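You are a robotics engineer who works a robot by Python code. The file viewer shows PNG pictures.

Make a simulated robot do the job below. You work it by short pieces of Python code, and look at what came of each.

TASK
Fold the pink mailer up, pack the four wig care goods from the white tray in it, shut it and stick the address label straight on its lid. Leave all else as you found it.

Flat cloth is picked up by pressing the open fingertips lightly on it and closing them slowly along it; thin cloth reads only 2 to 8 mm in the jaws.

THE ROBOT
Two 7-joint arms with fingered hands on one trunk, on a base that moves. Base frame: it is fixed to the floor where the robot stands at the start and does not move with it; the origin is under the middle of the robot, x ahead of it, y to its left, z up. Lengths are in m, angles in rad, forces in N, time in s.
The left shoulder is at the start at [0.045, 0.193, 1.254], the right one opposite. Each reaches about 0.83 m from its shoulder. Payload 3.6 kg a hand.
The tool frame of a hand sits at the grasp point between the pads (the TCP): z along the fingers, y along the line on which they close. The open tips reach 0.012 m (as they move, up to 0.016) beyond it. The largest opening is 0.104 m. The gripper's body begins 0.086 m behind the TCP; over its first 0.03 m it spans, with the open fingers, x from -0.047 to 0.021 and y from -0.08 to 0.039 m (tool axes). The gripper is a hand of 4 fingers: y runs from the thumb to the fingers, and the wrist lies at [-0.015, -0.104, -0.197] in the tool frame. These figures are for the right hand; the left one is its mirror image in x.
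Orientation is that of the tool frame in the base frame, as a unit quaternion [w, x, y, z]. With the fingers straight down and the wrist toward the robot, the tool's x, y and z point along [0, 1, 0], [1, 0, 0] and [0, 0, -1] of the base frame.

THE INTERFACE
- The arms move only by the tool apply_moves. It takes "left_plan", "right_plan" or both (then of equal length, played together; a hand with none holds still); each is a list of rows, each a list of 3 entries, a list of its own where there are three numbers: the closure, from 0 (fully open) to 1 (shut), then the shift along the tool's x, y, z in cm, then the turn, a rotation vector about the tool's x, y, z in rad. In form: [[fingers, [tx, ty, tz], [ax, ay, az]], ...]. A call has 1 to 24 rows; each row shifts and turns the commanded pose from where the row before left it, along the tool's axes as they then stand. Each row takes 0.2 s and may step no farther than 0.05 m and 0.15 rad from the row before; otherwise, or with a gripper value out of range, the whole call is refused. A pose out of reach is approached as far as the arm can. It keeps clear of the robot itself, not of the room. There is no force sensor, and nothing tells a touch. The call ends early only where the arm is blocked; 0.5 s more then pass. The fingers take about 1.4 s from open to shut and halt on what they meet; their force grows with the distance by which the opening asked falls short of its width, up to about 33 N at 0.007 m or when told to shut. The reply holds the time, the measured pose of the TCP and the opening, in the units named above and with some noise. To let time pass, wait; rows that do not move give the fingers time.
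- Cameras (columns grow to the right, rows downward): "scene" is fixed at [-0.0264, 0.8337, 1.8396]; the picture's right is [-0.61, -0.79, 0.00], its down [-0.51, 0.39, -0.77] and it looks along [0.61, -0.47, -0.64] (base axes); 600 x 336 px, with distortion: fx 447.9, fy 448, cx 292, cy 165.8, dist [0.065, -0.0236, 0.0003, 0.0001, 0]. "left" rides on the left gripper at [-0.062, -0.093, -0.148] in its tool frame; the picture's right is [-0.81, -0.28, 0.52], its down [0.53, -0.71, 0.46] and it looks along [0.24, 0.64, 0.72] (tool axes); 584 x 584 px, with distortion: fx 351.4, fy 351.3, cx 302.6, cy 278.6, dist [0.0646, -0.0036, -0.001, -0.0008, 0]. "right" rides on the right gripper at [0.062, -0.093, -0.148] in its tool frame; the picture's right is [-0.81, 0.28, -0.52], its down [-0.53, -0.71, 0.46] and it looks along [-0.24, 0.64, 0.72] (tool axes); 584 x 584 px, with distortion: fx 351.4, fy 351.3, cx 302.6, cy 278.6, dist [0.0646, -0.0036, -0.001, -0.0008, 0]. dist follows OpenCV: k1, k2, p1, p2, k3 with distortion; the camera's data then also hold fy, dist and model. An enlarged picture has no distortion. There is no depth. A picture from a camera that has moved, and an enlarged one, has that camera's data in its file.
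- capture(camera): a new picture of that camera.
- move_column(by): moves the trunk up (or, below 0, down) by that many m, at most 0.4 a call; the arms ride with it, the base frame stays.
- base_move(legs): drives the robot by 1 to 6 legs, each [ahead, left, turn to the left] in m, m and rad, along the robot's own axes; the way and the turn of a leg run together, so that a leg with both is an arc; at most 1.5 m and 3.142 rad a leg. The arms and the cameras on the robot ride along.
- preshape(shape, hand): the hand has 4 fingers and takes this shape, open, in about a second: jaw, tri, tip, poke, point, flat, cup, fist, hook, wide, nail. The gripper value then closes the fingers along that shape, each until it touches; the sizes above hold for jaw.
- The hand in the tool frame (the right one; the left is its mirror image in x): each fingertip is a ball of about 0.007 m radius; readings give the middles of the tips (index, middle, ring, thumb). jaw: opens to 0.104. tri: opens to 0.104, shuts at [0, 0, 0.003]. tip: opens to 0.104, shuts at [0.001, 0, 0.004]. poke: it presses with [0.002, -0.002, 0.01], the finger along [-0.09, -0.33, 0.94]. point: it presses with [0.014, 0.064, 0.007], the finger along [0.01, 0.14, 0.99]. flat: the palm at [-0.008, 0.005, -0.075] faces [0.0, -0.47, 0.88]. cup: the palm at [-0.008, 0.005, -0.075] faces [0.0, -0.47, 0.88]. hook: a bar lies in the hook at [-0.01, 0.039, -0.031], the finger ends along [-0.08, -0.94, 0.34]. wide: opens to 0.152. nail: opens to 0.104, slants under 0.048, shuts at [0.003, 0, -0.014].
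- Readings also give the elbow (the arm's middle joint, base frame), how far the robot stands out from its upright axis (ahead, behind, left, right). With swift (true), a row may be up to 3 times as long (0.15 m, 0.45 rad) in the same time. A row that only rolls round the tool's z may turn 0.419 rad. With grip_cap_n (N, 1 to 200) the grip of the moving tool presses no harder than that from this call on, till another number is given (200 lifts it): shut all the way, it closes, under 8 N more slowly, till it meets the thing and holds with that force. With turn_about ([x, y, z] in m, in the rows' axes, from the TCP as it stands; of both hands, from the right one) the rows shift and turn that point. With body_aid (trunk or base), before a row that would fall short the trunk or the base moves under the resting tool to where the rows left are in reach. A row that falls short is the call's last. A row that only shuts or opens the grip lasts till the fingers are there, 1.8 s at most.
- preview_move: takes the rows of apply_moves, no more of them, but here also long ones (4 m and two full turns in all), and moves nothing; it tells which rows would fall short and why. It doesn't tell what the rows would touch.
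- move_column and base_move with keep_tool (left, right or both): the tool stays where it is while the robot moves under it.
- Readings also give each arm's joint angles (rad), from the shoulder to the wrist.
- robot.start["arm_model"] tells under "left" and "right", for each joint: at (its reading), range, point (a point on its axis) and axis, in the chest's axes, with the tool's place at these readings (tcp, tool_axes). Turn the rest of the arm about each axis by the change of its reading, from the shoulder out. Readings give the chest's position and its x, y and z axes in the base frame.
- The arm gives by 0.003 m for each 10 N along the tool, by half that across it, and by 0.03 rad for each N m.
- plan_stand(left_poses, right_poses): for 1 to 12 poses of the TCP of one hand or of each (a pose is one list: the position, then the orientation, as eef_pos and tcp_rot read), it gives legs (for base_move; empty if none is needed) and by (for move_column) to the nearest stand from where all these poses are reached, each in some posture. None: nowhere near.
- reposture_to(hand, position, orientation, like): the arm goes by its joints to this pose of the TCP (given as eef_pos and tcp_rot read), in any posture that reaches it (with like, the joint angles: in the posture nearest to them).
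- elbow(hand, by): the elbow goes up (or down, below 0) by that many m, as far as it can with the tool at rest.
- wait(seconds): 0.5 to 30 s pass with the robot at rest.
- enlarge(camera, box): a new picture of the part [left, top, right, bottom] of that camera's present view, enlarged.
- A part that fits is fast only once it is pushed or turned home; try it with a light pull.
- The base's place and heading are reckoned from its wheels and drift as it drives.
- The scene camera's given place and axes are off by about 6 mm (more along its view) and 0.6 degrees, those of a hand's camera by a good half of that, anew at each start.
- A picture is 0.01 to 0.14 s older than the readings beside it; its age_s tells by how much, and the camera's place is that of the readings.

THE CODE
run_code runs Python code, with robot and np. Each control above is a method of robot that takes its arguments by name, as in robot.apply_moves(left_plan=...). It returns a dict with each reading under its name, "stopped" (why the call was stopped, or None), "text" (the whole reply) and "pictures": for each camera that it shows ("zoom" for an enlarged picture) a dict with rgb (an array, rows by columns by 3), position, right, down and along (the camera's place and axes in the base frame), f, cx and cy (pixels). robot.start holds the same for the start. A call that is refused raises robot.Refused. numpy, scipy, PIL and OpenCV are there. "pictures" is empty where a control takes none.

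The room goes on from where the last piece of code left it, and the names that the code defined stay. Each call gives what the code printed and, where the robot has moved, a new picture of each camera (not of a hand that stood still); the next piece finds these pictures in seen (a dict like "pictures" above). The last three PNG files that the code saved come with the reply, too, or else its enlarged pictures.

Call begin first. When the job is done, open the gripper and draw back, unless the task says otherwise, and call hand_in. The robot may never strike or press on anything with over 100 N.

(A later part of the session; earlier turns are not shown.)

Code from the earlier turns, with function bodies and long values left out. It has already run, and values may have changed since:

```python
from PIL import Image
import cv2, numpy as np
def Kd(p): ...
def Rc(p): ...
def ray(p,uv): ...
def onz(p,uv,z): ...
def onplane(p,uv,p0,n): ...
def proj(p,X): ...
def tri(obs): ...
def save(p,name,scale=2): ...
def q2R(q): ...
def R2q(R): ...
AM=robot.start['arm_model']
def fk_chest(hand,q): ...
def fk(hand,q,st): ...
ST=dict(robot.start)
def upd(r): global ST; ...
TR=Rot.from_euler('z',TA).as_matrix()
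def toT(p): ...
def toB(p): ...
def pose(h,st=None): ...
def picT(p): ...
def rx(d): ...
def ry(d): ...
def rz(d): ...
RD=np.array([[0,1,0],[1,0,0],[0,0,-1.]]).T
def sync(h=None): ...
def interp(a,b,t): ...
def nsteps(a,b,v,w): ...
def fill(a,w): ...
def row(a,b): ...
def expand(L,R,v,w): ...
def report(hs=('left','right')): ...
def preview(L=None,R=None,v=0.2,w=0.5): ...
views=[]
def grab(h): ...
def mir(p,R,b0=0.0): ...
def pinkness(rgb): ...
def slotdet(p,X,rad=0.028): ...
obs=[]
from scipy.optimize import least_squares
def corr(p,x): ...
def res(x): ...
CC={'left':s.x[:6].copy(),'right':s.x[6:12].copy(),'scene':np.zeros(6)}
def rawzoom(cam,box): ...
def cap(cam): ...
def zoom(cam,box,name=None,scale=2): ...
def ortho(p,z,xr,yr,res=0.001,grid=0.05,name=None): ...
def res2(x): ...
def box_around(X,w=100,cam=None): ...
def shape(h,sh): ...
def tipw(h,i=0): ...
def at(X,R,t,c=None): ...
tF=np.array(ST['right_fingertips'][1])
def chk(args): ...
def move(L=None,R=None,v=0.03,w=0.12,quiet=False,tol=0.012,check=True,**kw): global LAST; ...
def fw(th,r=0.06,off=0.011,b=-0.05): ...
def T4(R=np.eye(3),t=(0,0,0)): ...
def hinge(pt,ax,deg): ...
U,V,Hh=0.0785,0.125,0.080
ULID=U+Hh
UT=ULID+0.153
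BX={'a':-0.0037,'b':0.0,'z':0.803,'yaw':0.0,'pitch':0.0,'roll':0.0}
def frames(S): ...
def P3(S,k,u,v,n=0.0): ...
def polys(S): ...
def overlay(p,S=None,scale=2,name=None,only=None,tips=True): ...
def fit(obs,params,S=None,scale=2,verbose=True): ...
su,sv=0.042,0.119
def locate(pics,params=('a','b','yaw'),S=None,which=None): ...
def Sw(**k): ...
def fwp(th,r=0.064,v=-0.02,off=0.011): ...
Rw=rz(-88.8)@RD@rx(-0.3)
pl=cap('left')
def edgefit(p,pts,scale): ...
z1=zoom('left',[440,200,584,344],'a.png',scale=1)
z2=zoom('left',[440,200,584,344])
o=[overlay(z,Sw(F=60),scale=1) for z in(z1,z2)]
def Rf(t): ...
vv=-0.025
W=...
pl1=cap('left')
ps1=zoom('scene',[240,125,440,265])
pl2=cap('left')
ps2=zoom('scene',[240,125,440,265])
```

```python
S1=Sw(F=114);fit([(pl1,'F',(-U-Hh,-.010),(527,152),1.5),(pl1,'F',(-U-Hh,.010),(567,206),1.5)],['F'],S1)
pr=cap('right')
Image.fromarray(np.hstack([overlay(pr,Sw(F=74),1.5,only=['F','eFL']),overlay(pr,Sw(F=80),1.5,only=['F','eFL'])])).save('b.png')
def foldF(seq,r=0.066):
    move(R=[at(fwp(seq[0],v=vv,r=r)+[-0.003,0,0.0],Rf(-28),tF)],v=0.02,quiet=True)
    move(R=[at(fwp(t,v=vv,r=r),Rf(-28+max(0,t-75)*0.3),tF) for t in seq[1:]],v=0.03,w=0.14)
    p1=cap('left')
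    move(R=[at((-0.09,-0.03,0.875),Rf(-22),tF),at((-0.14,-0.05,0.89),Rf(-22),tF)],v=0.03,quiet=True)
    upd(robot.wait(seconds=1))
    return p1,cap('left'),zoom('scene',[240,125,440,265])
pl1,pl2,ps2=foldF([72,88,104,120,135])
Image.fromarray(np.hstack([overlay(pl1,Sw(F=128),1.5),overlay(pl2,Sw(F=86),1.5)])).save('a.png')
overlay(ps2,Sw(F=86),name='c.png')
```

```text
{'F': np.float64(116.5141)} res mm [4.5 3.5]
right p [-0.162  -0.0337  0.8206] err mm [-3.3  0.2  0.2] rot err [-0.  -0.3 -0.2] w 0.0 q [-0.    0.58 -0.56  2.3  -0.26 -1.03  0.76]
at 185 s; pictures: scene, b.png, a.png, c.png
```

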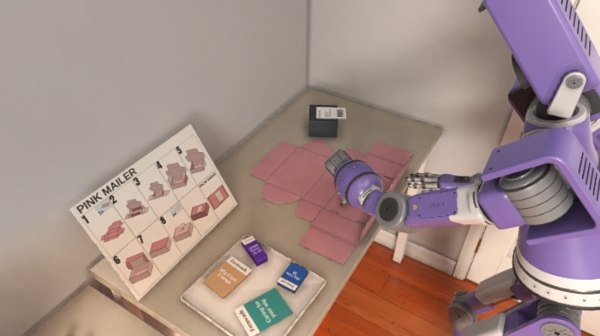

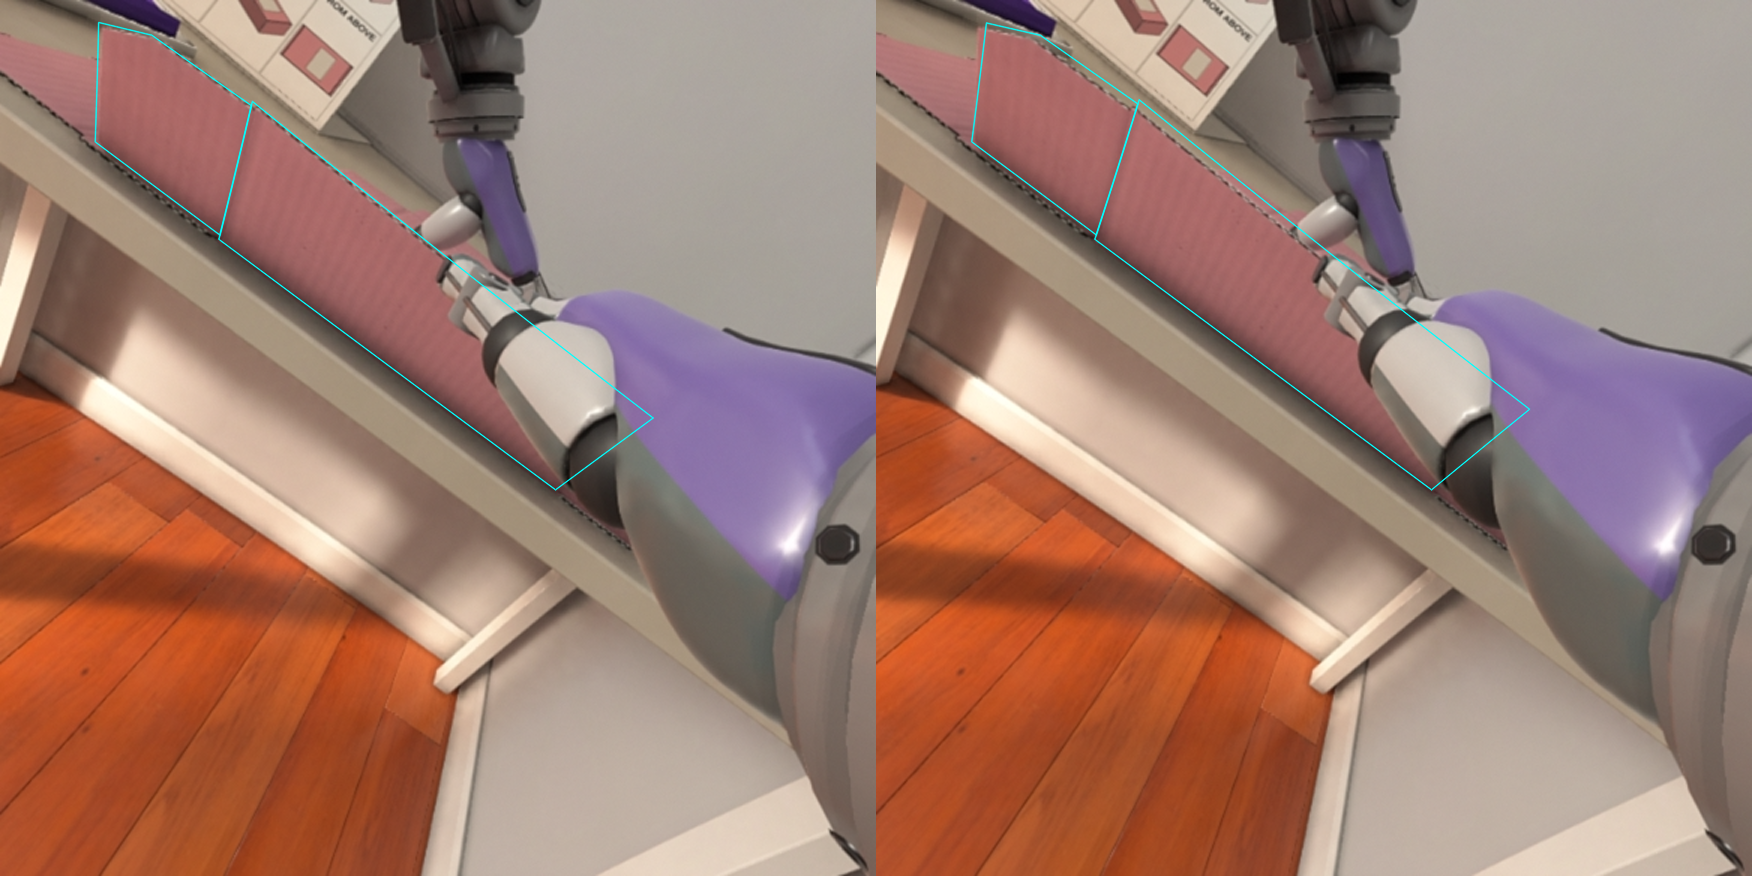

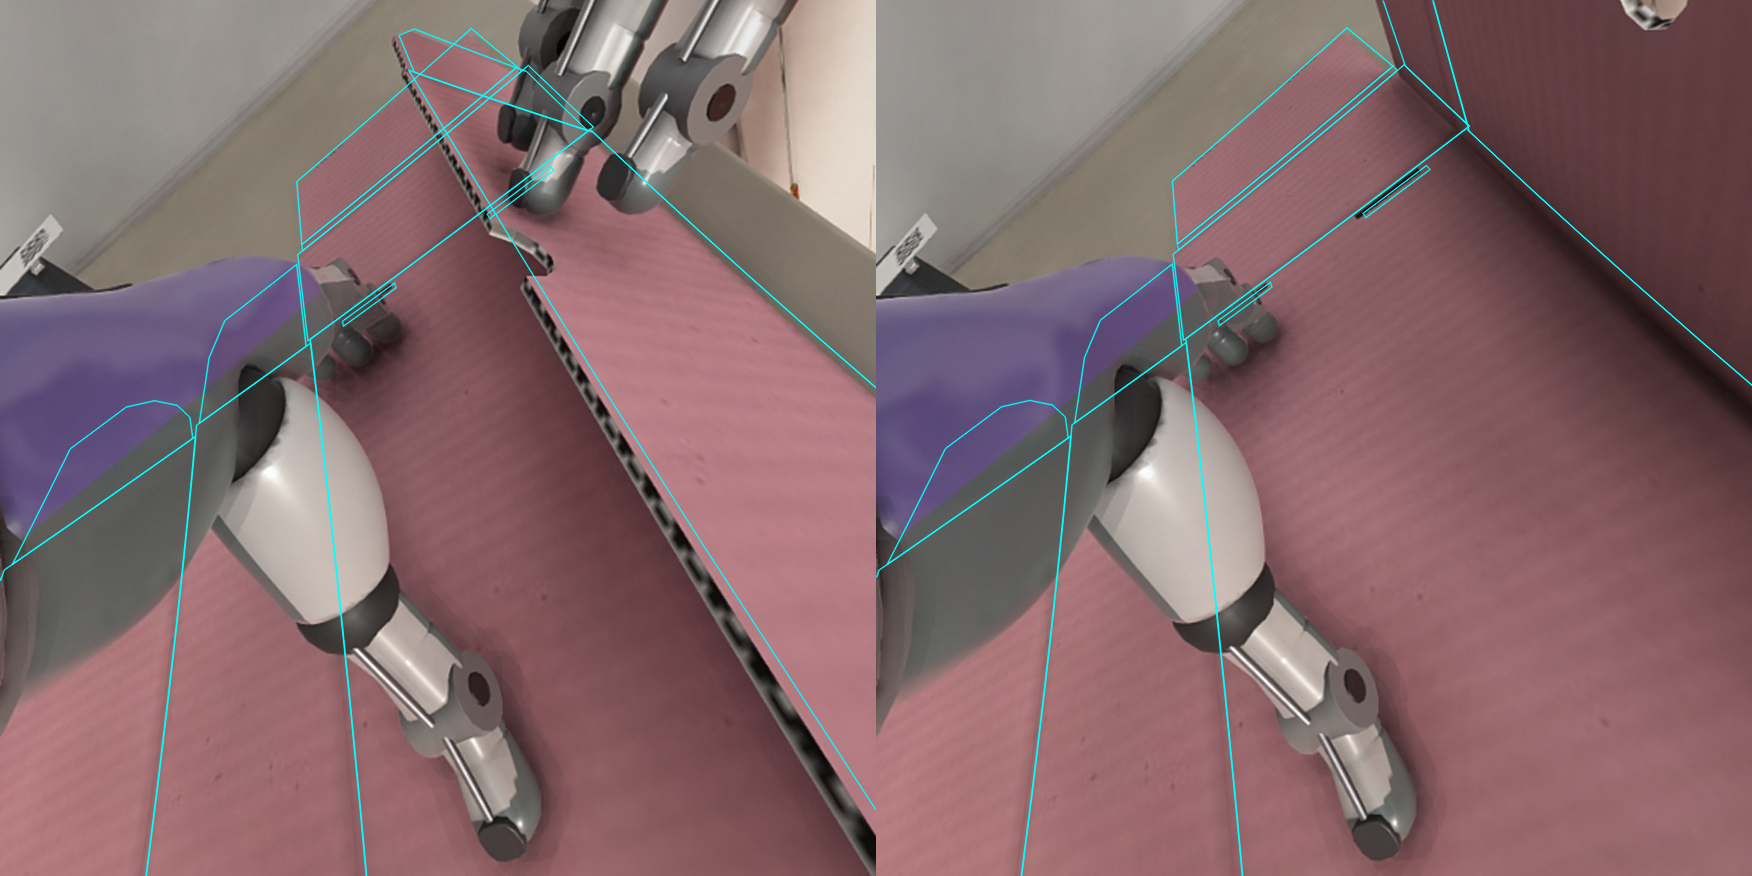

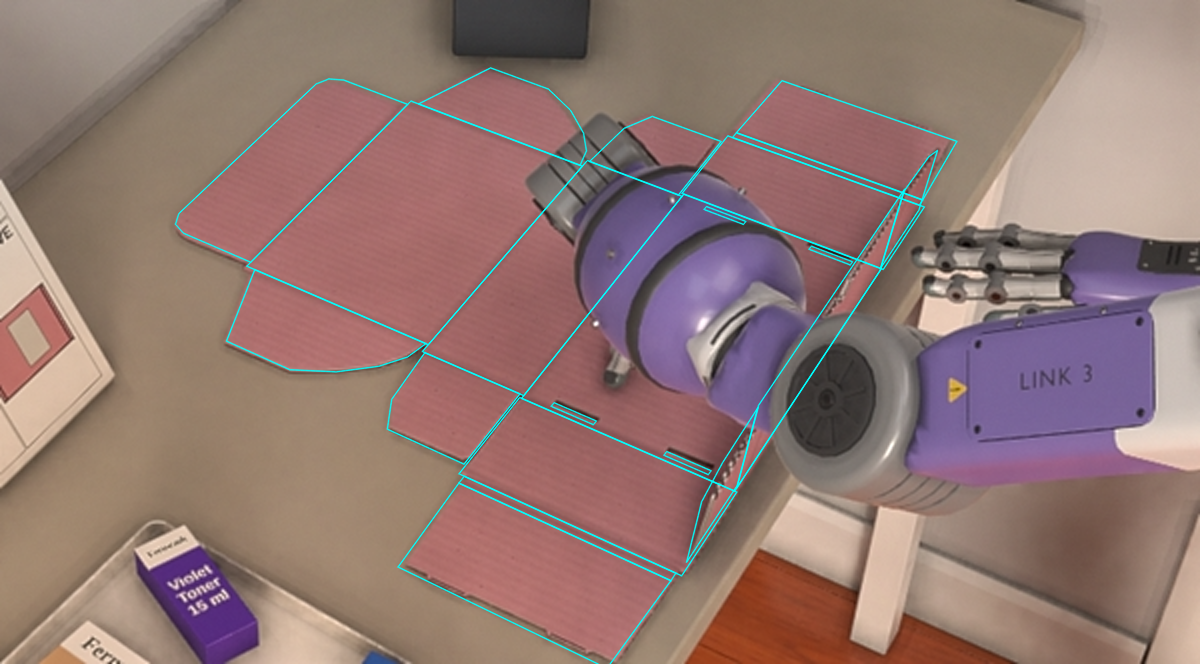

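```python
BX['F']=87
move(L=[((0.018,-0.005,0.82),Rw),((0.018,0.0,0.90),Rw),((-0.02,0.26,0.97),rz(-40)@RD)],quiet=True)
move(R=[at((-0.10,-0.10,0.93),Rf(-18),tF),((-0.10,-0.16,0.96),rz(20)@RD)],quiet=True)
shape('right','wide');shape('left','jaw')
print(ST['right_fingertips'])
RwR=rz(88.5)@RD@rx(-1.0)
move(R=[((-0.04,-0.04,0.93),rz(60)@RD),((-0.04,-0.005,0.90),RwR)])
pr=cap('right');pl=cap('left');locate([pr,pl])
overlay(pr,name='b.png',scale=1.5);overlay(pl,name='a.png',scale=1.5)
print(toT(ST['right_elbow']))
```

```text
chunk 0 of 8 right hand would fall short: row 4, 5, 6, 7, 8 (row 4: joint 4 at its end (1 is at the shoulder); short by 0.028 m and 0.07 rad; another posture of the arm reaches the last pose; with body_aid the robot looks for a place from which the rows are in reach)
right fingertips at the last pose, as now bent (base frame): [[0.726, -0.115, 0.982], [0.751, -0.123, 0.979], [0.757, -0.146, 0.984], [0.679, -0.117, 1.006]]
Traceback (most recent call last):
  File "code38", line 4, in <module>
    move(R=[at((-0.10,-0.10,0.93),Rf(-18),tF),((-0.10,-0.16,0.96),rz(20)@RD)],quiet=True)
    ~~~~^^^^^^^^^^^^^^^^^^^^^^^^^^^^^^^^^^^^^^^^^^^^^^^^^^^^^^^^^^^^^^^^^^^^^^^^^^^^^^^^^
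  File "code18", line 15, in move
    print('chunk',s,'of',n,t);raise RuntimeError('preview short')
                              ^^^^^^^^^^^^^^^^^^^^^^^^^^^^^^^^^^^
RuntimeError: preview short
at 188 s; pictures: scene, left
```

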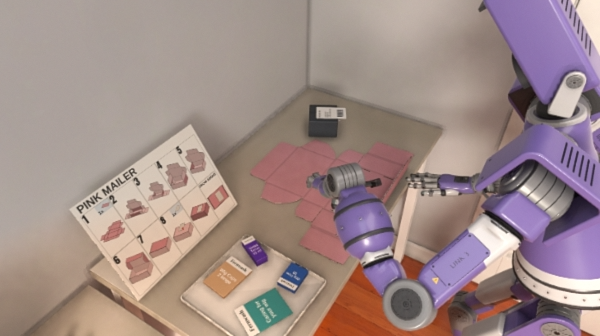

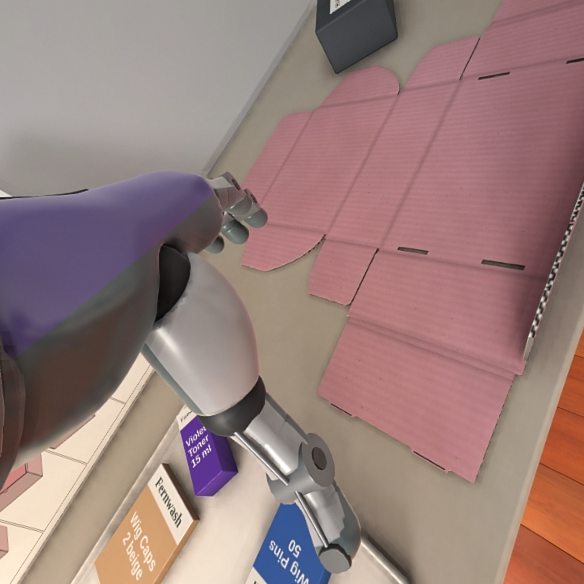

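```python
for q4 in(0.3,0.6,0.9,1.5,2.0,2.3,2.513):
    q=list(AM['right']['at']);q[3]=q4;_,_,pts,_=fk_chest('right',q);print(q4,round(np.linalg.norm(pts[5]-pts[1]),3),end='; ')
def shoulder(h,st=None):
    st=st or ST;return toT(np.array(st['chest position'])+np.array(st['chest axes']).T@np.array(AM[h]['point'][1]))
def wrist(h,p,R): return np.array(p)+R@np.array([0.015 if h=='left' else -0.015,-0.1045,-0.197])
def wd(h,W):
    for w in W: x=wrist(h,w[0],w[1]);print(h,'wrist',np.round(x,3),'dist',round(np.linalg.norm(x-shoulder(h)),3))
print(shoulder('left'),shoulder('right'))
W=[at((-0.10,-0.08,0.925),Rf(-22),tF),at((0.0,-0.08,0.94),Rf(-15),tF),((-0.02,-0.10,0.95),rz(30)@RD)]
wd('right',W)
move(R=W,quiet=True)
shape('right','wide');shape('left','jaw')
print(ST['right_fingertips'])
RwR=rz(88.5)@RD@rx(-1.0)
move(R=[((-0.04,-0.04,0.93),rz(60)@RD),((-0.04,-0.005,0.90),RwR)])
pr=cap('right');pl=cap('left');locate([pr,pl])
overlay(pr,name='b.png',scale=1.5);overlay(pl,name='a.png',scale=1.5)
print(toT(ST['right_elbow']))
```

```text
0.3 0.602; 0.6 0.59; 0.9 0.566; 1.5 0.479; 2.0 0.374; 2.3 0.299; 2.513 0.242; [-0.4421  0.2814  1.2542] [-0.4437 -0.1038  1.2543]
right wrist [-0.359 -0.122  1.011] dist 0.258
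right wrist [-0.246 -0.12   1.057] dist 0.279
right wrist [-0.103 -0.165  1.147] dist 0.362
[[0.0063, 0.0829, -0.0143], [-0.011, 0.083, -0.0132], [-0.0269, 0.084, -0.0164], [-0.0002, -0.0836, -0.0155]]
right p [-0.0398 -0.0053  0.899 ] err mm [ 0.2 -0.3 -1. ] rot err [-0.2  0.1  0.1] w 0.1514 q [ 1.02  0.66 -0.81  1.68  1.42 -1.3  -0.88]
{'a': np.float64(-0.0241), 'b': np.float64(-0.0054), 'yaw': np.float64(-3.0913)} res mm [1.4 3.8 6.3 0.9]
[-0.2647 -0.2767  1.0692]
at 195 s; pictures: scene, right, left, b.png, a.png
```

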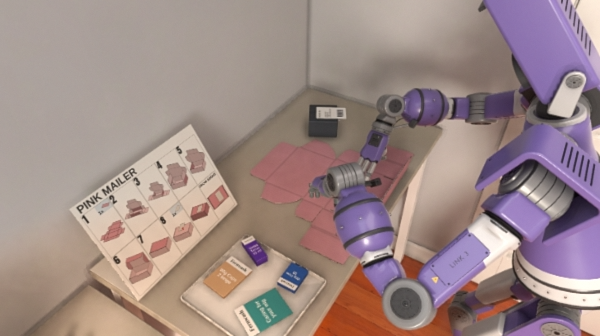

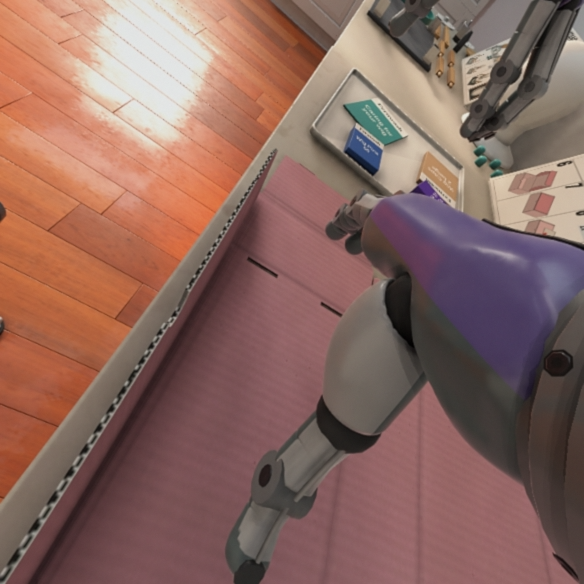

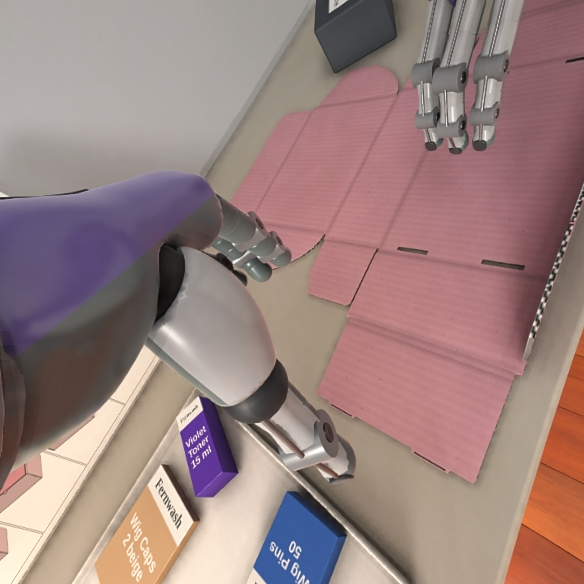

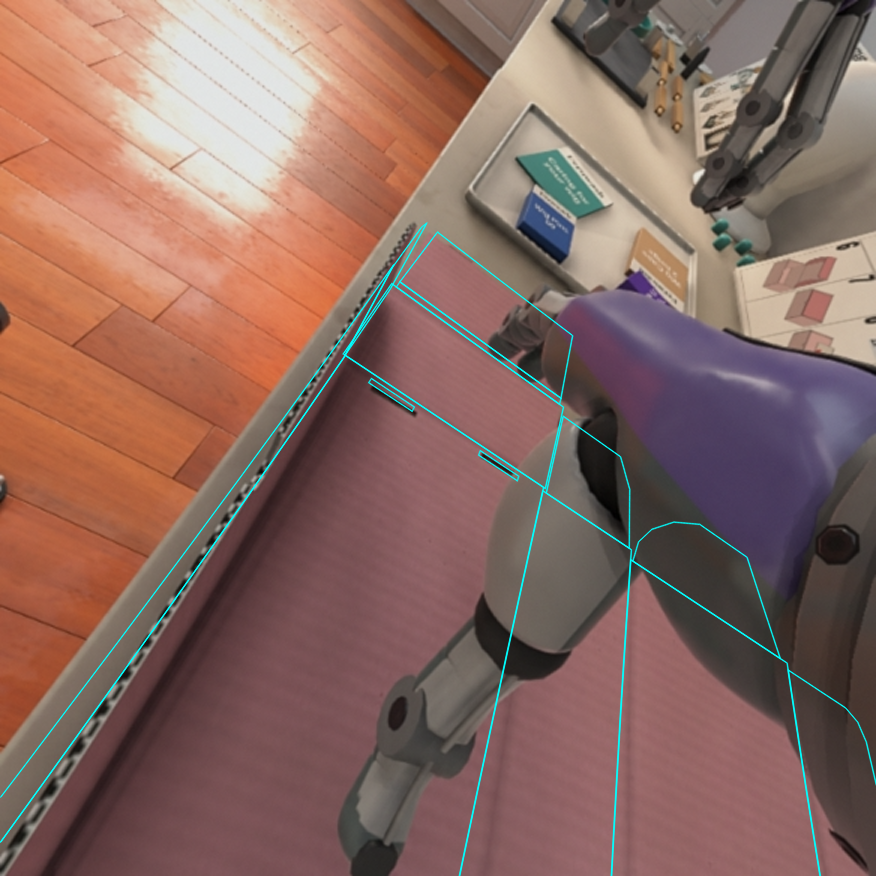

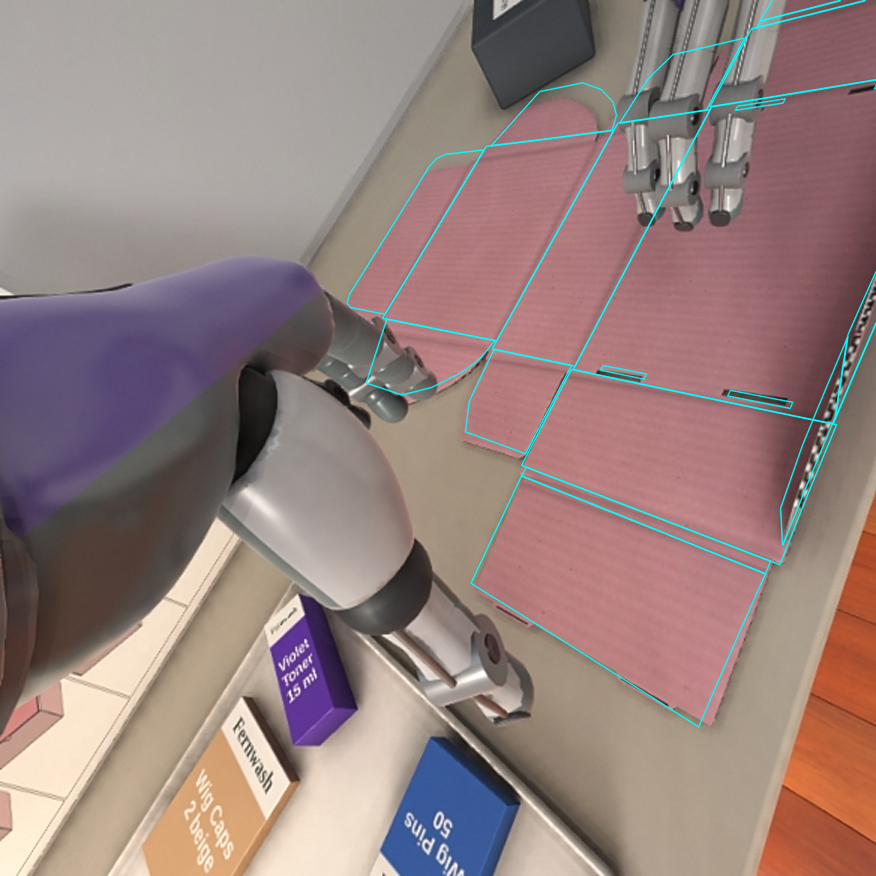

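```python
BX.update(a=-0.0165,b=-0.004,yaw=-0.6)
views1=[]
def rawcap(cam): return picT(robot.capture(camera=cam)['pictures'][cam])
def grab1(h):
    upd(robot.wait(seconds=0.5));views1.append((h,rawcap(h),pose(h)))
Lp=[((0.03,0.16,0.96),rz(-90)@RD),((0.04,0.10,0.93),rz(-100)@RD),((0.0,0.16,0.93),rz(-70)@RD),((0.03,0.15,0.92),rx(-20)@rz(-85)@RD),((0.02,0.12,0.98),rx(15)@rz(-80)@RD),((0.0,0.10,0.96),ry(-15)@rz(-60)@RD),((-0.02,0.02,0.97),rz(-10)@RD)]
move(R=((0.0,-0.22,0.98),rz(40)@RD),quiet=True)
for p,R in Lp:
    wd('left',[(p,R)])
    try: move(L=(p,R),quiet=True);grab1('left')
    except RuntimeError: pass
move(L=((-0.02,0.28,0.98),rz(-40)@RD),quiet=True)
for p,R in Lp:
    p2,R2=mir(p,R,0.0)
    try: move(R=(p2,R2),quiet=True);grab1('right');print(toT(ST['right_elbow']),ST['stands out'])
    except RuntimeError: pass
ims=[cv2.resize(v[1]['rgb'],(292,292)) for v in views1];ims+=[ims[0]*0]*(16-len(ims))
Image.fromarray(np.vstack([np.hstack(ims[i*4:i*4+4]) for i in range(4)])).save('a.png')
```

```text
left wrist [0.045 0.264 1.157] dist 0.496
left wrist [0.073 0.2   1.127] dist 0.536
left wrist [-0.022  0.263  1.127] dist 0.439
left wrist [0.036 0.316 1.069] dist 0.513
left wrist [0.017 0.171 1.198] dist 0.474
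left wrist [-0.089  0.198  1.14 ] dist 0.379
left wrist [-0.12   0.053  1.167] dist 0.403
[-0.2402 -0.3022  1.1247] [0.577, 0.26, 0.519, 0.472]
[-0.2082 -0.2553  1.1101] [0.609, 0.26, 0.519, 0.42]
[-0.2992 -0.3391  1.1037] [0.552, 0.26, 0.519, 0.502]
[-0.2541 -0.2922  1.0887] [0.563, 0.26, 0.519, 0.483]
[-0.2342 -0.3035  1.1306] [0.561, 0.26, 0.519, 0.467]
[-0.3279 -0.3496  1.0981] [0.556, 0.26, 0.519, 0.519]
[-0.2754 -0.2588  1.0383] [0.565, 0.26, 0.519, 0.422]
at 235 s; pictures: scene, right, left, a.png
```

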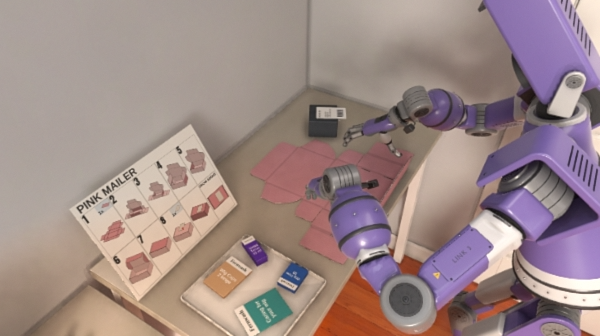

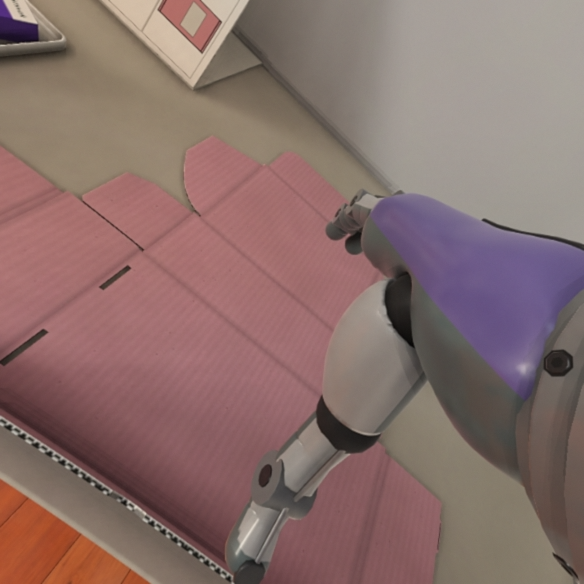

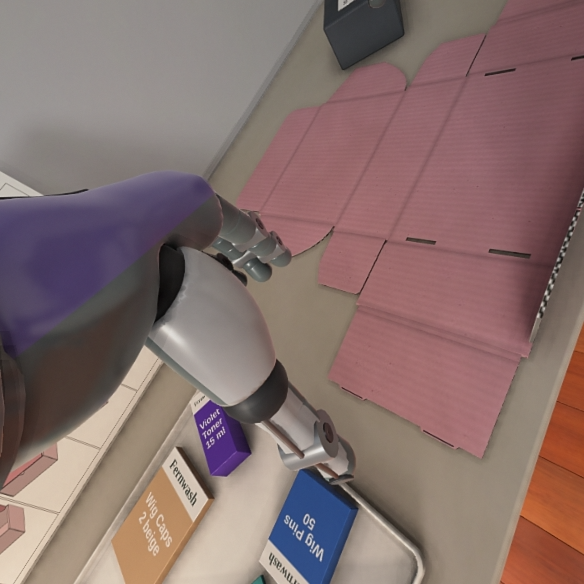

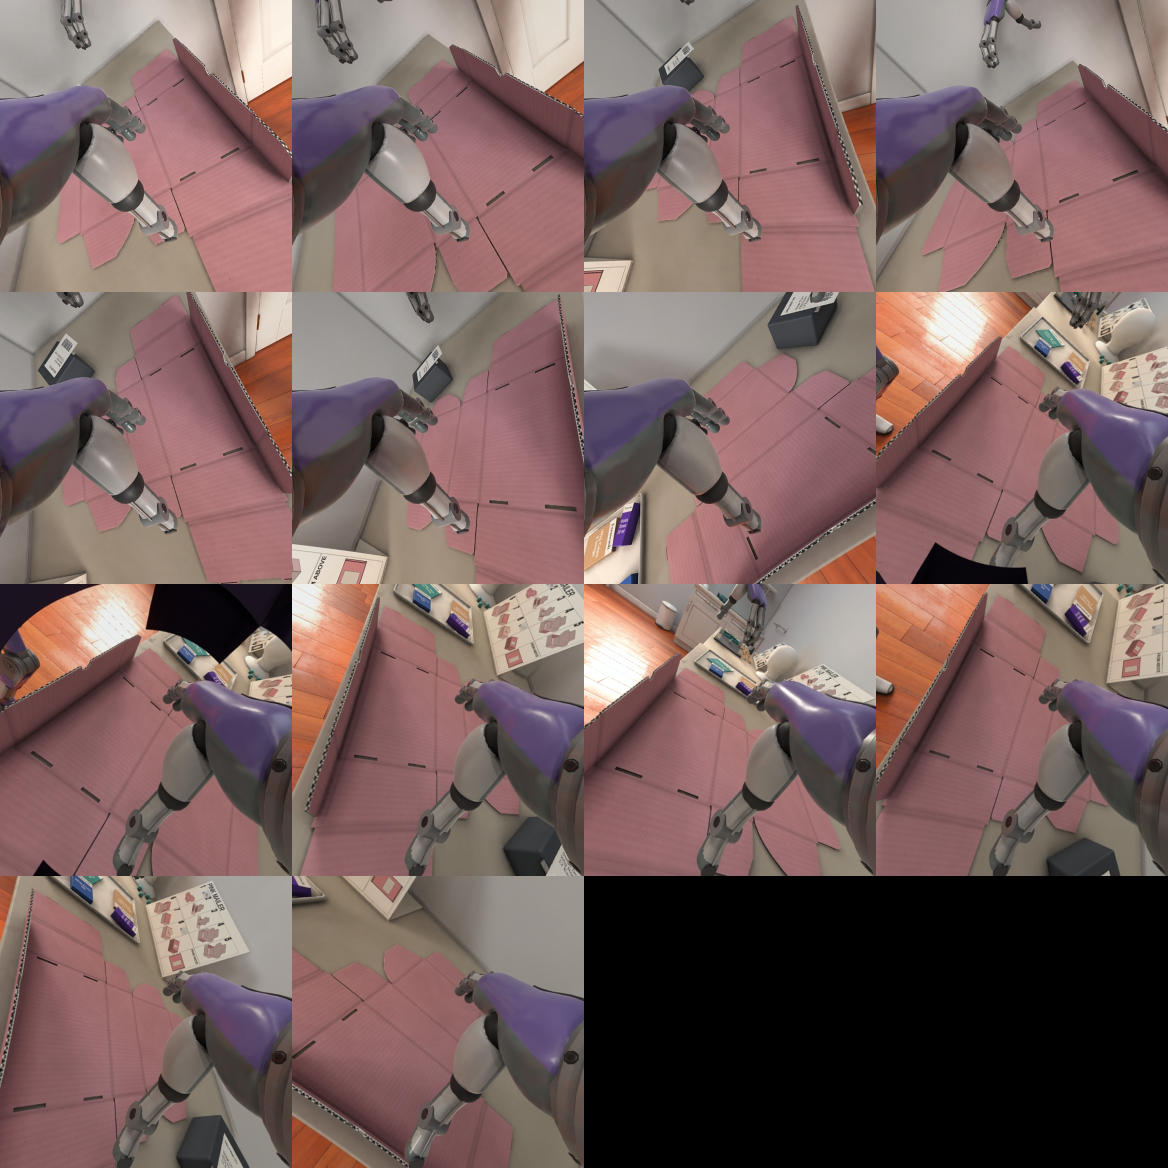

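```python
OB=[]
sg={'LB':(1,1),'LF':(-1,1),'RB':(1,-1),'RF':(-1,-1)}
for i,k,c in obs: OB.append((0,views[i][0],views[i][1],sg[k],c,i))
for i,(h,p,_) in enumerate(views1):
    for s_ in sg.values():
        X=P3(BX,'base',s_[0]*su,s_[1]*sv);c=slotdet(corr(p,CC[h]),X)
        if c is not None and np.linalg.norm(onz(corr(p,CC[h]),c,0.803)-X)<0.012: OB.append((1,h,p,s_,c,100+i))
vid=sorted(set(o[5] for o in OB));print(len(OB),len(vid))
def res3(x):
    out=[]
    for ep,h,p,s_,c,vi in OB:
        a,b,yw=x[12+3*ep:15+3*ep];X=np.array([a,b,x[18]])+rz(np.degrees(yw))@np.array([s_[0]*x[19],s_[1]*x[20],0])
        q=corr(p,x[:6] if h=='left' else x[6:12]);j=21+6*vid.index(vi);q=corr(q,x[j:j+6])
        out+=list((proj(q,X)[0]-c)/0.4)
    pr_=x[21:].reshape(-1,6)/np.array([.0006]*3+[.002]*3)
    return np.r_[out,x[:3]/0.004,x[6:9]/0.004,x[3:6]/0.008,x[9:12]/0.008,pr_.ravel()]
x0=np.r_[CC['left'],CC['right'],-0.0037,0,0,-0.0165,-0.004,-0.01,0.803,su,sv,np.zeros(6*len(vid))]
s3=least_squares(res3,x0,loss='soft_l1',x_scale=0.003,max_nfev=12)
print(s3.x[:6],s3.x[6:12],s3.x[12:21]);print(np.abs(s3.fun[:2*len(OB)]).mean())
print(np.round(s3.x[21:].reshape(-1,6)*1000,1))
```

```text
96 30
[ 0.0043  0.0059  0.0009  0.0027  0.0016 -0.0023] [ 0.0015 -0.0041 -0.0054 -0.0036  0.0041  0.0062] [-0.0033  0.0003 -0.0029 -0.0167 -0.0065 -0.0062  0.8026  0.0421  0.1192]
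0.5252870026892468
[[ 0.1 -0.3 -0.4  1.6  1.  -0.3]
 [-0.4 -0.1  0.4  0.1 -1.9  0.8]
 [ 0.1  0.1 -0.5  0.3  1.1  0. ]
 [ 0.3 -0.4 -0.3  1.6  1.5 -1. ]
 [-0.8 -0.  -0.3  0.1 -1.8 -0.2]
 [-0.3 -0.3 -0.1  1.  -0.8 -0.9]
 [ 0.1 -0.2  0.5  0.9 -0.2  0.1]
 [ 0.3  0.1 -0.  -0.9  1.   1. ]
 [-0.2 -0.  -0.2  0.2 -0.9  0.7]
 [-0.1 -0.2  0.2  0.8  0.1 -1. ]
 [-0.4 -0.1  0.1  0.2 -1.6 -0.9]
 [-0.2  0.5  0.2 -1.6 -0.8 -0.1]
 [ 0.3 -0.4  0.1  1.1  1.7  1.7]
 [ 0.7 -0.1 -0.4  0.4  1.7 -0.8]
 [ 0.   0.  -1.2 -0.2 -1.   0.4]
 [ 0.4 -0.2 -0.2  1.2  1.2  0. ]
 [ 0.1  0.1  0.4 -1.9 -0.8 -1.1]
 [-0.   0.3  0.1 -1.   0.2  0.6]
 [-0.2 -0.1 -0.1  0.8 -0.9 -0.4]
 [ 0.4  0.3  0.  -1.7 -0.6 -1.1]
 [ 0.  -0.2  0.1  0.6 -0.3 -0.8]
 [-0.3  0.4  0.3 -0.2 -0.5  1. ]
 [ 0.3  0.5 -0.  -0.8  2.   2. ]
 [-0.1 -0.1  0.2  0.6 -0.1  0.3]
 [ 0.  -0.7  0.3  2.5  0.2  0.2]
 [ 0.2  0.4 -0.  -1.   1.   0. ]
 [-2.1 -0.3 -0.5 -0.2 -0.8  1.5]
 [ 0.3  0.7  0.2 -1.9  1.5 -0.8]
 [ 0.1  0.4  0.3 -1.5  1.  -0.5]
 [-0.3  0.2 -0.2 -0.8 -1.3 -0.4]]
at 235 s; pictures: none, as the robot has not moved
```

```python
CC['left']=s3.x[:6].copy();CC['right']=s3.x[6:12].copy()
BX.update(a=-0.0167,b=-0.0065,yaw=-0.36,z=0.8026)
move(R=[((-0.04,-0.02,0.93),rz(60)@RD),((-0.04,-0.006,0.90),RwR),((-0.05,-0.006,0.808),RwR)],quiet=True)
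print(preview(R=((-0.16,-0.006,0.808),RwR)))
move(R=((-0.160,-0.006,0.808),RwR),v=0.012)
pr=cap('right');pl=cap('left');BX.update(a=-0.095)
overlay(pr,name='b.png',scale=1.5);overlay(pl,name='a.png',scale=1.5);overlay(zoom('scene',[240,125,440,265]),name='c.png')
```

```text
every row is in reach
right fingertips at the last pose, as now bent (base frame): [[0.518, 0.012, 0.824], [0.534, 0.019, 0.823], [0.549, 0.025, 0.827], [0.579, -0.142, 0.821]]
right p [-0.1617 -0.005   0.8074] err mm [-1.7  1.  -0.6] rot err [ 0.  -0.1 -0.2] w 0.1513 q [ 0.63  0.8  -0.83  1.95  1.23 -1.05 -0.85]
at 245 s; pictures: scene, right, b.png, a.png, c.png
```

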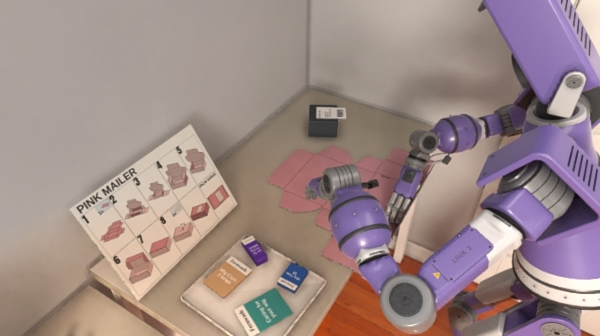

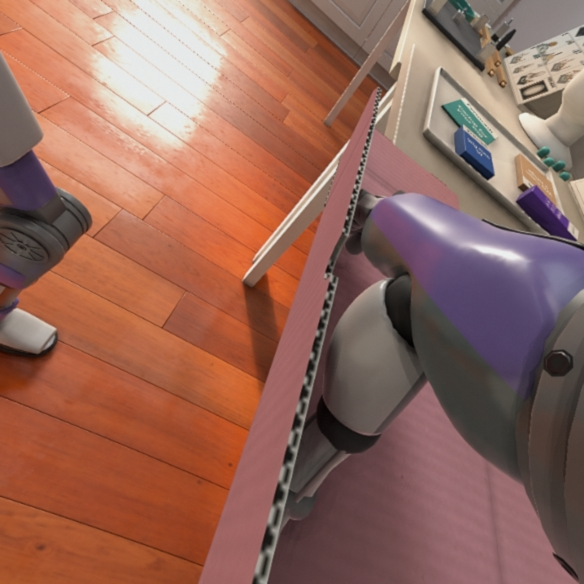

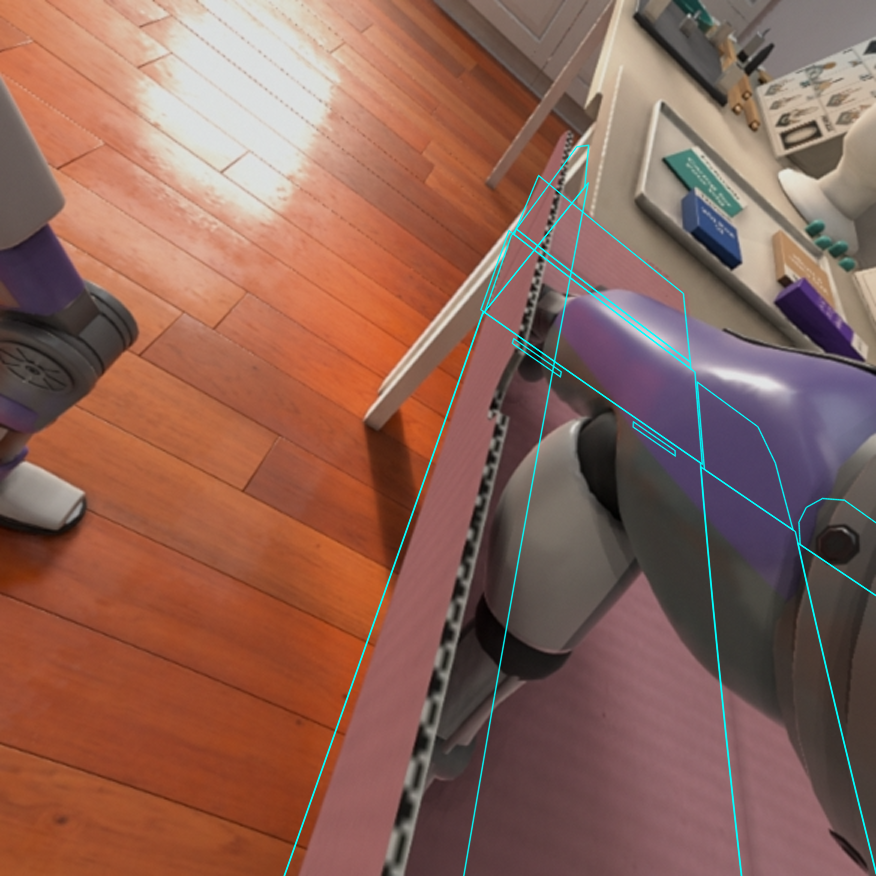

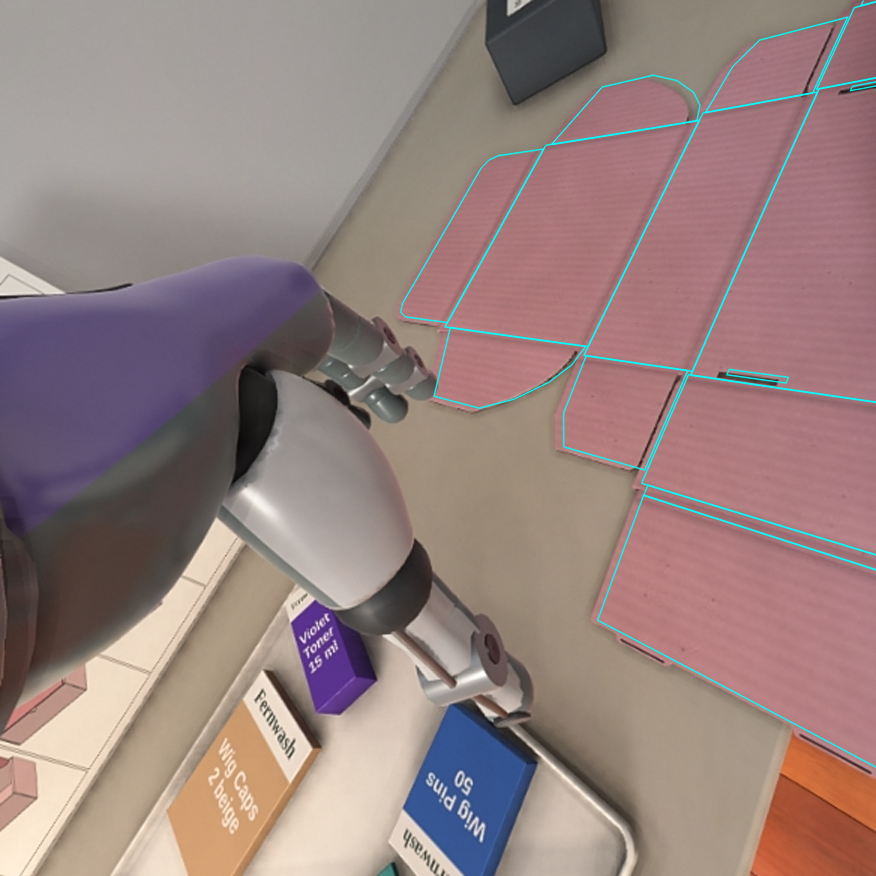

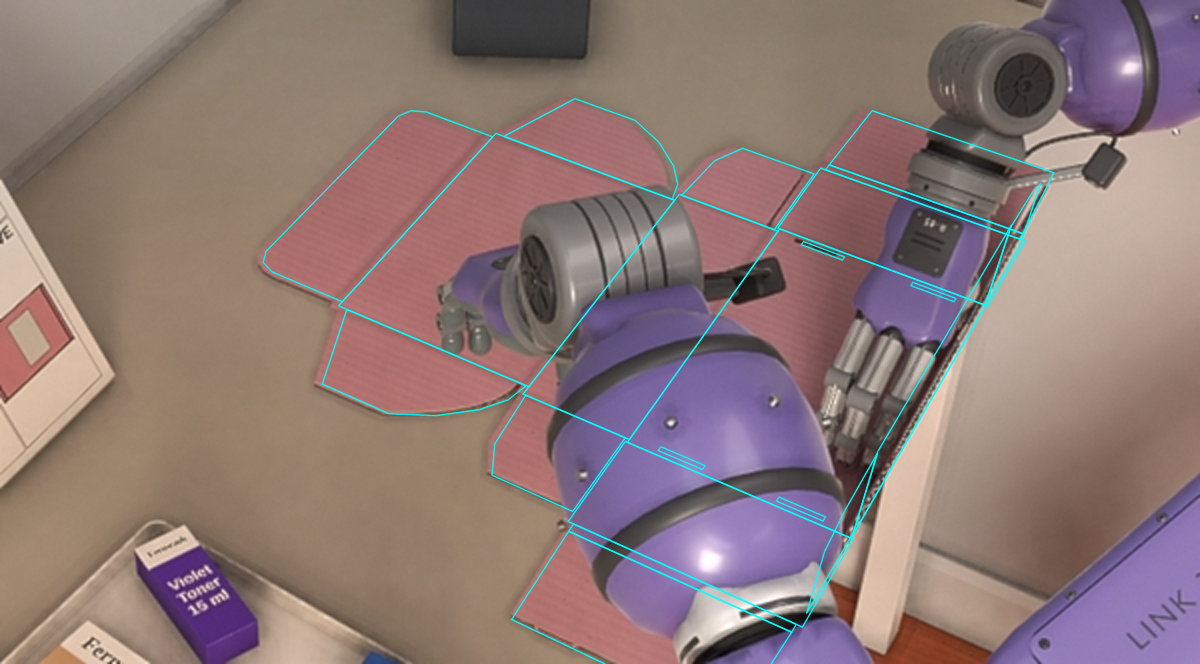

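```python
BX.update(a=-0.091,b=-0.0055,yaw=-0.2,F=82)
R90=np.array([[0,0,-1.],[1,0,0],[0,-1,0]]).T   # x down, y ahead, z to the right
def Rfork(roll,pitch=25,yaw=0): return rz(yaw)@rx(pitch)@R90@rz(-roll)
print(Rfork(65))
W=[((0.10,0.26,0.90),Rfork(65)),((0.114,0.22,0.855),Rfork(65)),((0.114,0.12,0.85),Rfork(65))]
wd('left',W)
print(preview(L=W))
print(robot.plan_stand(left_poses=[list(toB(w[0]))+R2q(TR@w[1]) for w in W])['text'])
```

```text
[[-0.9063  0.4226  0.    ]
 [ 0.1786  0.383  -0.9063]
 [-0.383  -0.8214 -0.4226]]
left wrist [0.042 0.401 1.063] dist 0.534
left wrist [0.056 0.361 1.018] dist 0.557
left wrist [0.056 0.261 1.013] dist 0.554
every row is in reach
left fingertips at the last pose, as now bent (base frame): [[0.785, 0.181, 0.804], [0.77, 0.177, 0.797], [0.754, 0.178, 0.791], [0.749, 0.121, 0.9]]
legs: []
by: -0.2
at 247 s; pictures: scene
```

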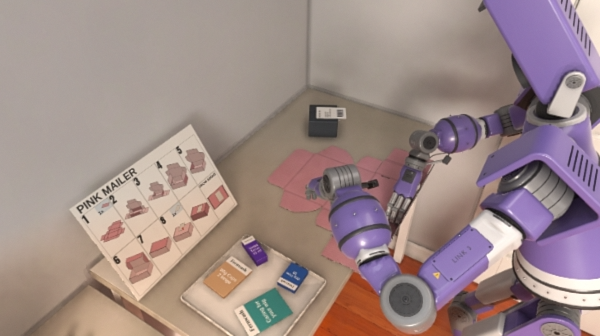

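```python
Rk=Rfork(75,12)
move(L=[((0.06,0.26,0.96),Rfork(40,40),0.55),((0.11,0.21,0.91),Rk,0.55)])
print(ST['left_fingertips'],toT(ST['left_elbow']))
piv=np.array([-0.122,0,0.800])
pR0=np.array([-0.156,-0.006,0.7945])
def seesaw(d): return (piv+ry(-d)@(pR0-piv),ry(-d)@RwR)
move(R=[(pR0+[0,0,0.012],RwR),(pR0,RwR)],v=0.006,quiet=True)
move(R=[seesaw(d) for d in(5,10,15)],v=0.005,w=0.03)
pl=cap('left');ps=zoom('scene',[240,125,440,265])
save(ps,'c.png')
```

```text
left p [0.1087 0.2088 0.9109] err mm [-1.3 -1.2  0.9] rot err [-0.5  0.2  0.2] w 0.0474 q [ 1.09  0.38 -0.38  0.95  1.26 -1.4   1.44]
[[-0.0057, 0.0298, 0.0038], [0.0113, 0.031, 0.0037], [0.0271, 0.031, -0.0003], [0.0002, -0.031, 0.0037]] [-0.222   0.3819  1.0587]
right p [-0.1545 -0.0052  0.7885] err mm [-1.1  0.8  2.6] rot err [-0.2 -0.   0.1] w 0.1515 q [ 0.49  0.83 -0.83  2.01  0.97 -0.82 -0.9 ]
at 257 s; pictures: scene, right, left, c.png
```

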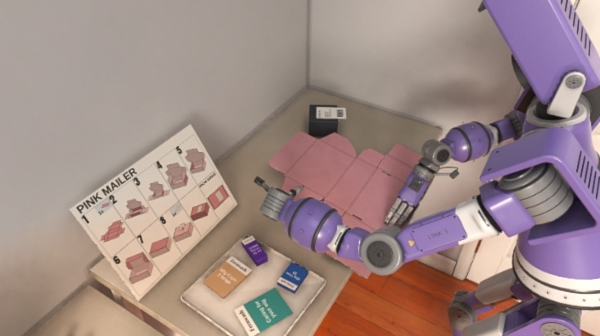

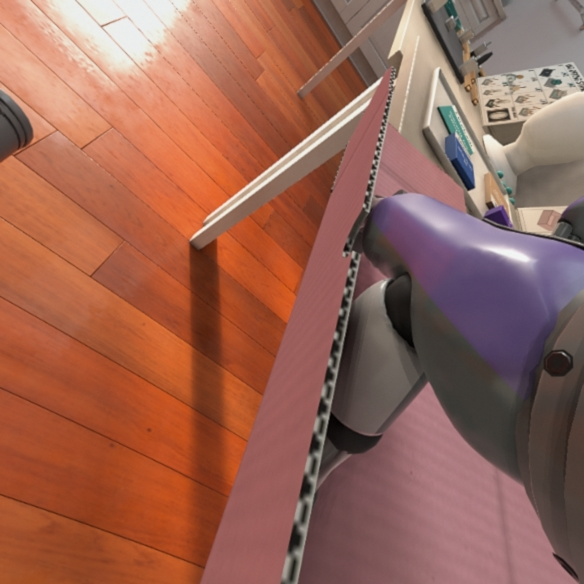

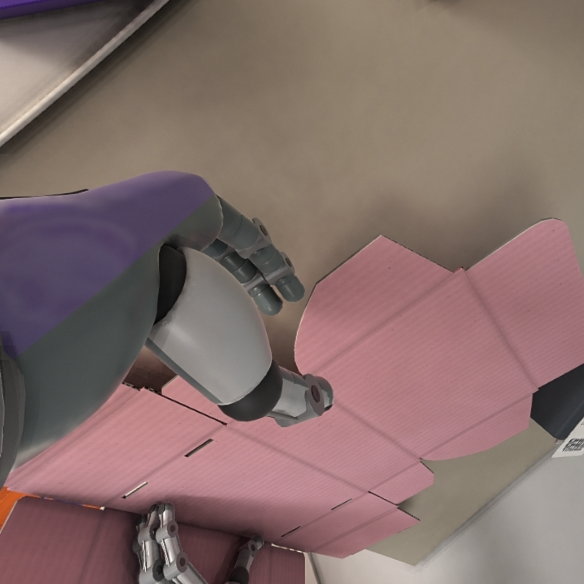

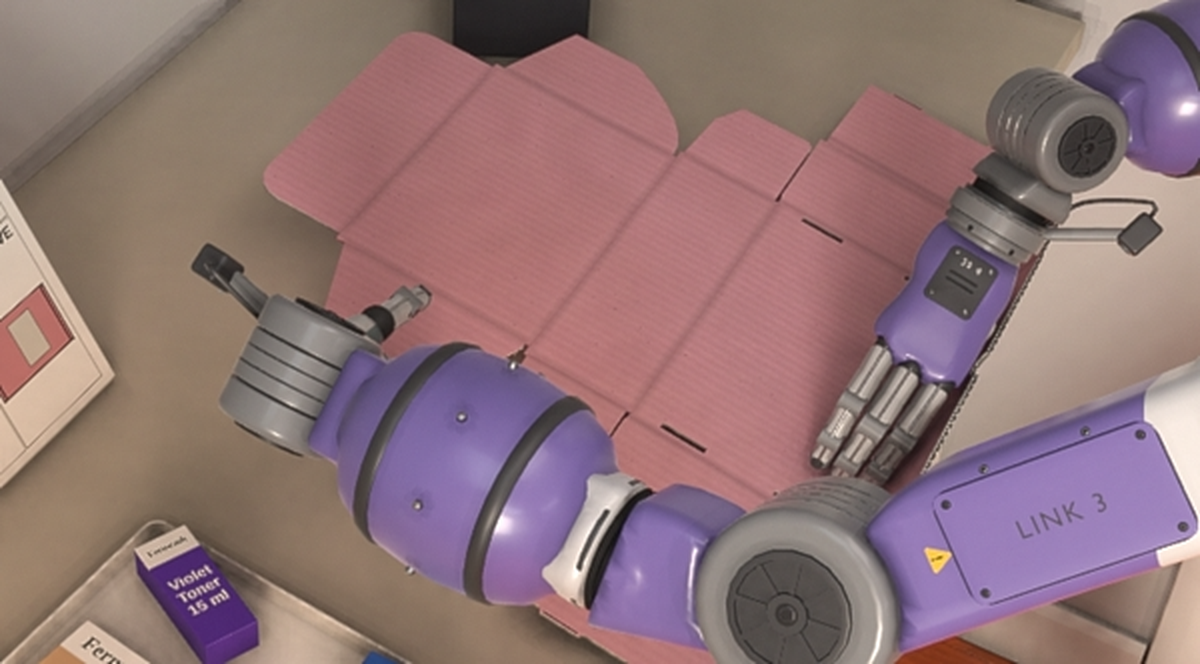

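```python
BX.update(pitch=-14,z=0.811,B=-4,lid=-2)
fit([(ps,'base',(su,sv),(684,438)),(ps,'base',(su,-sv),(822,230)),(ps,'dR',(ULID+.121,-.185),(578,34)),(ps,'lid',(UT,-.114),(495,64)),(ps,'lid',(UT,.114),(339,236)),(ps,'iR',(.073,-.293),(870,87)),
(pl,'base',(su,sv),(199,448),1),(pl,'base',(-su,sv),(135,490),1),(pl,'base',(su,-sv),(342,505),1),(pl,'base',(-su,-sv),(290,532),1),(pl,'dL',(ULID+.121,.185),(380,235),1),(pl,'lid',(UT,.114),(464,268),1),(pl,'lid',(UT,-.114),(537,391),1)],['a','b','z','yaw','pitch','B','lid'])
print(P3(BX,'dL',U+0.125,0.173),P3(BX,'lid',U+0.125,0.114),P3(BX,'eBL',U+0.062,0.197))
overlay(pl,name='a.png',scale=1.5)
```

```text
{'a': np.float64(-0.0897), 'b': np.float64(-0.0064), 'z': np.float64(0.8113), 'yaw': np.float64(-0.0492), 'pitch': np.float64(-13.3299), 'B': np.float64(-4.049), 'lid': np.float64(1.8407)} res mm [3.8 2.  0.8 2.  1.9 3.4 0.1 1.7 1.8 0.9 1.6 2.7 1.6]
[0.1099 0.1665 0.851 ] [0.1098 0.1075 0.851 ] [0.048  0.1905 0.8394]
at 257 s; pictures: a.png
```

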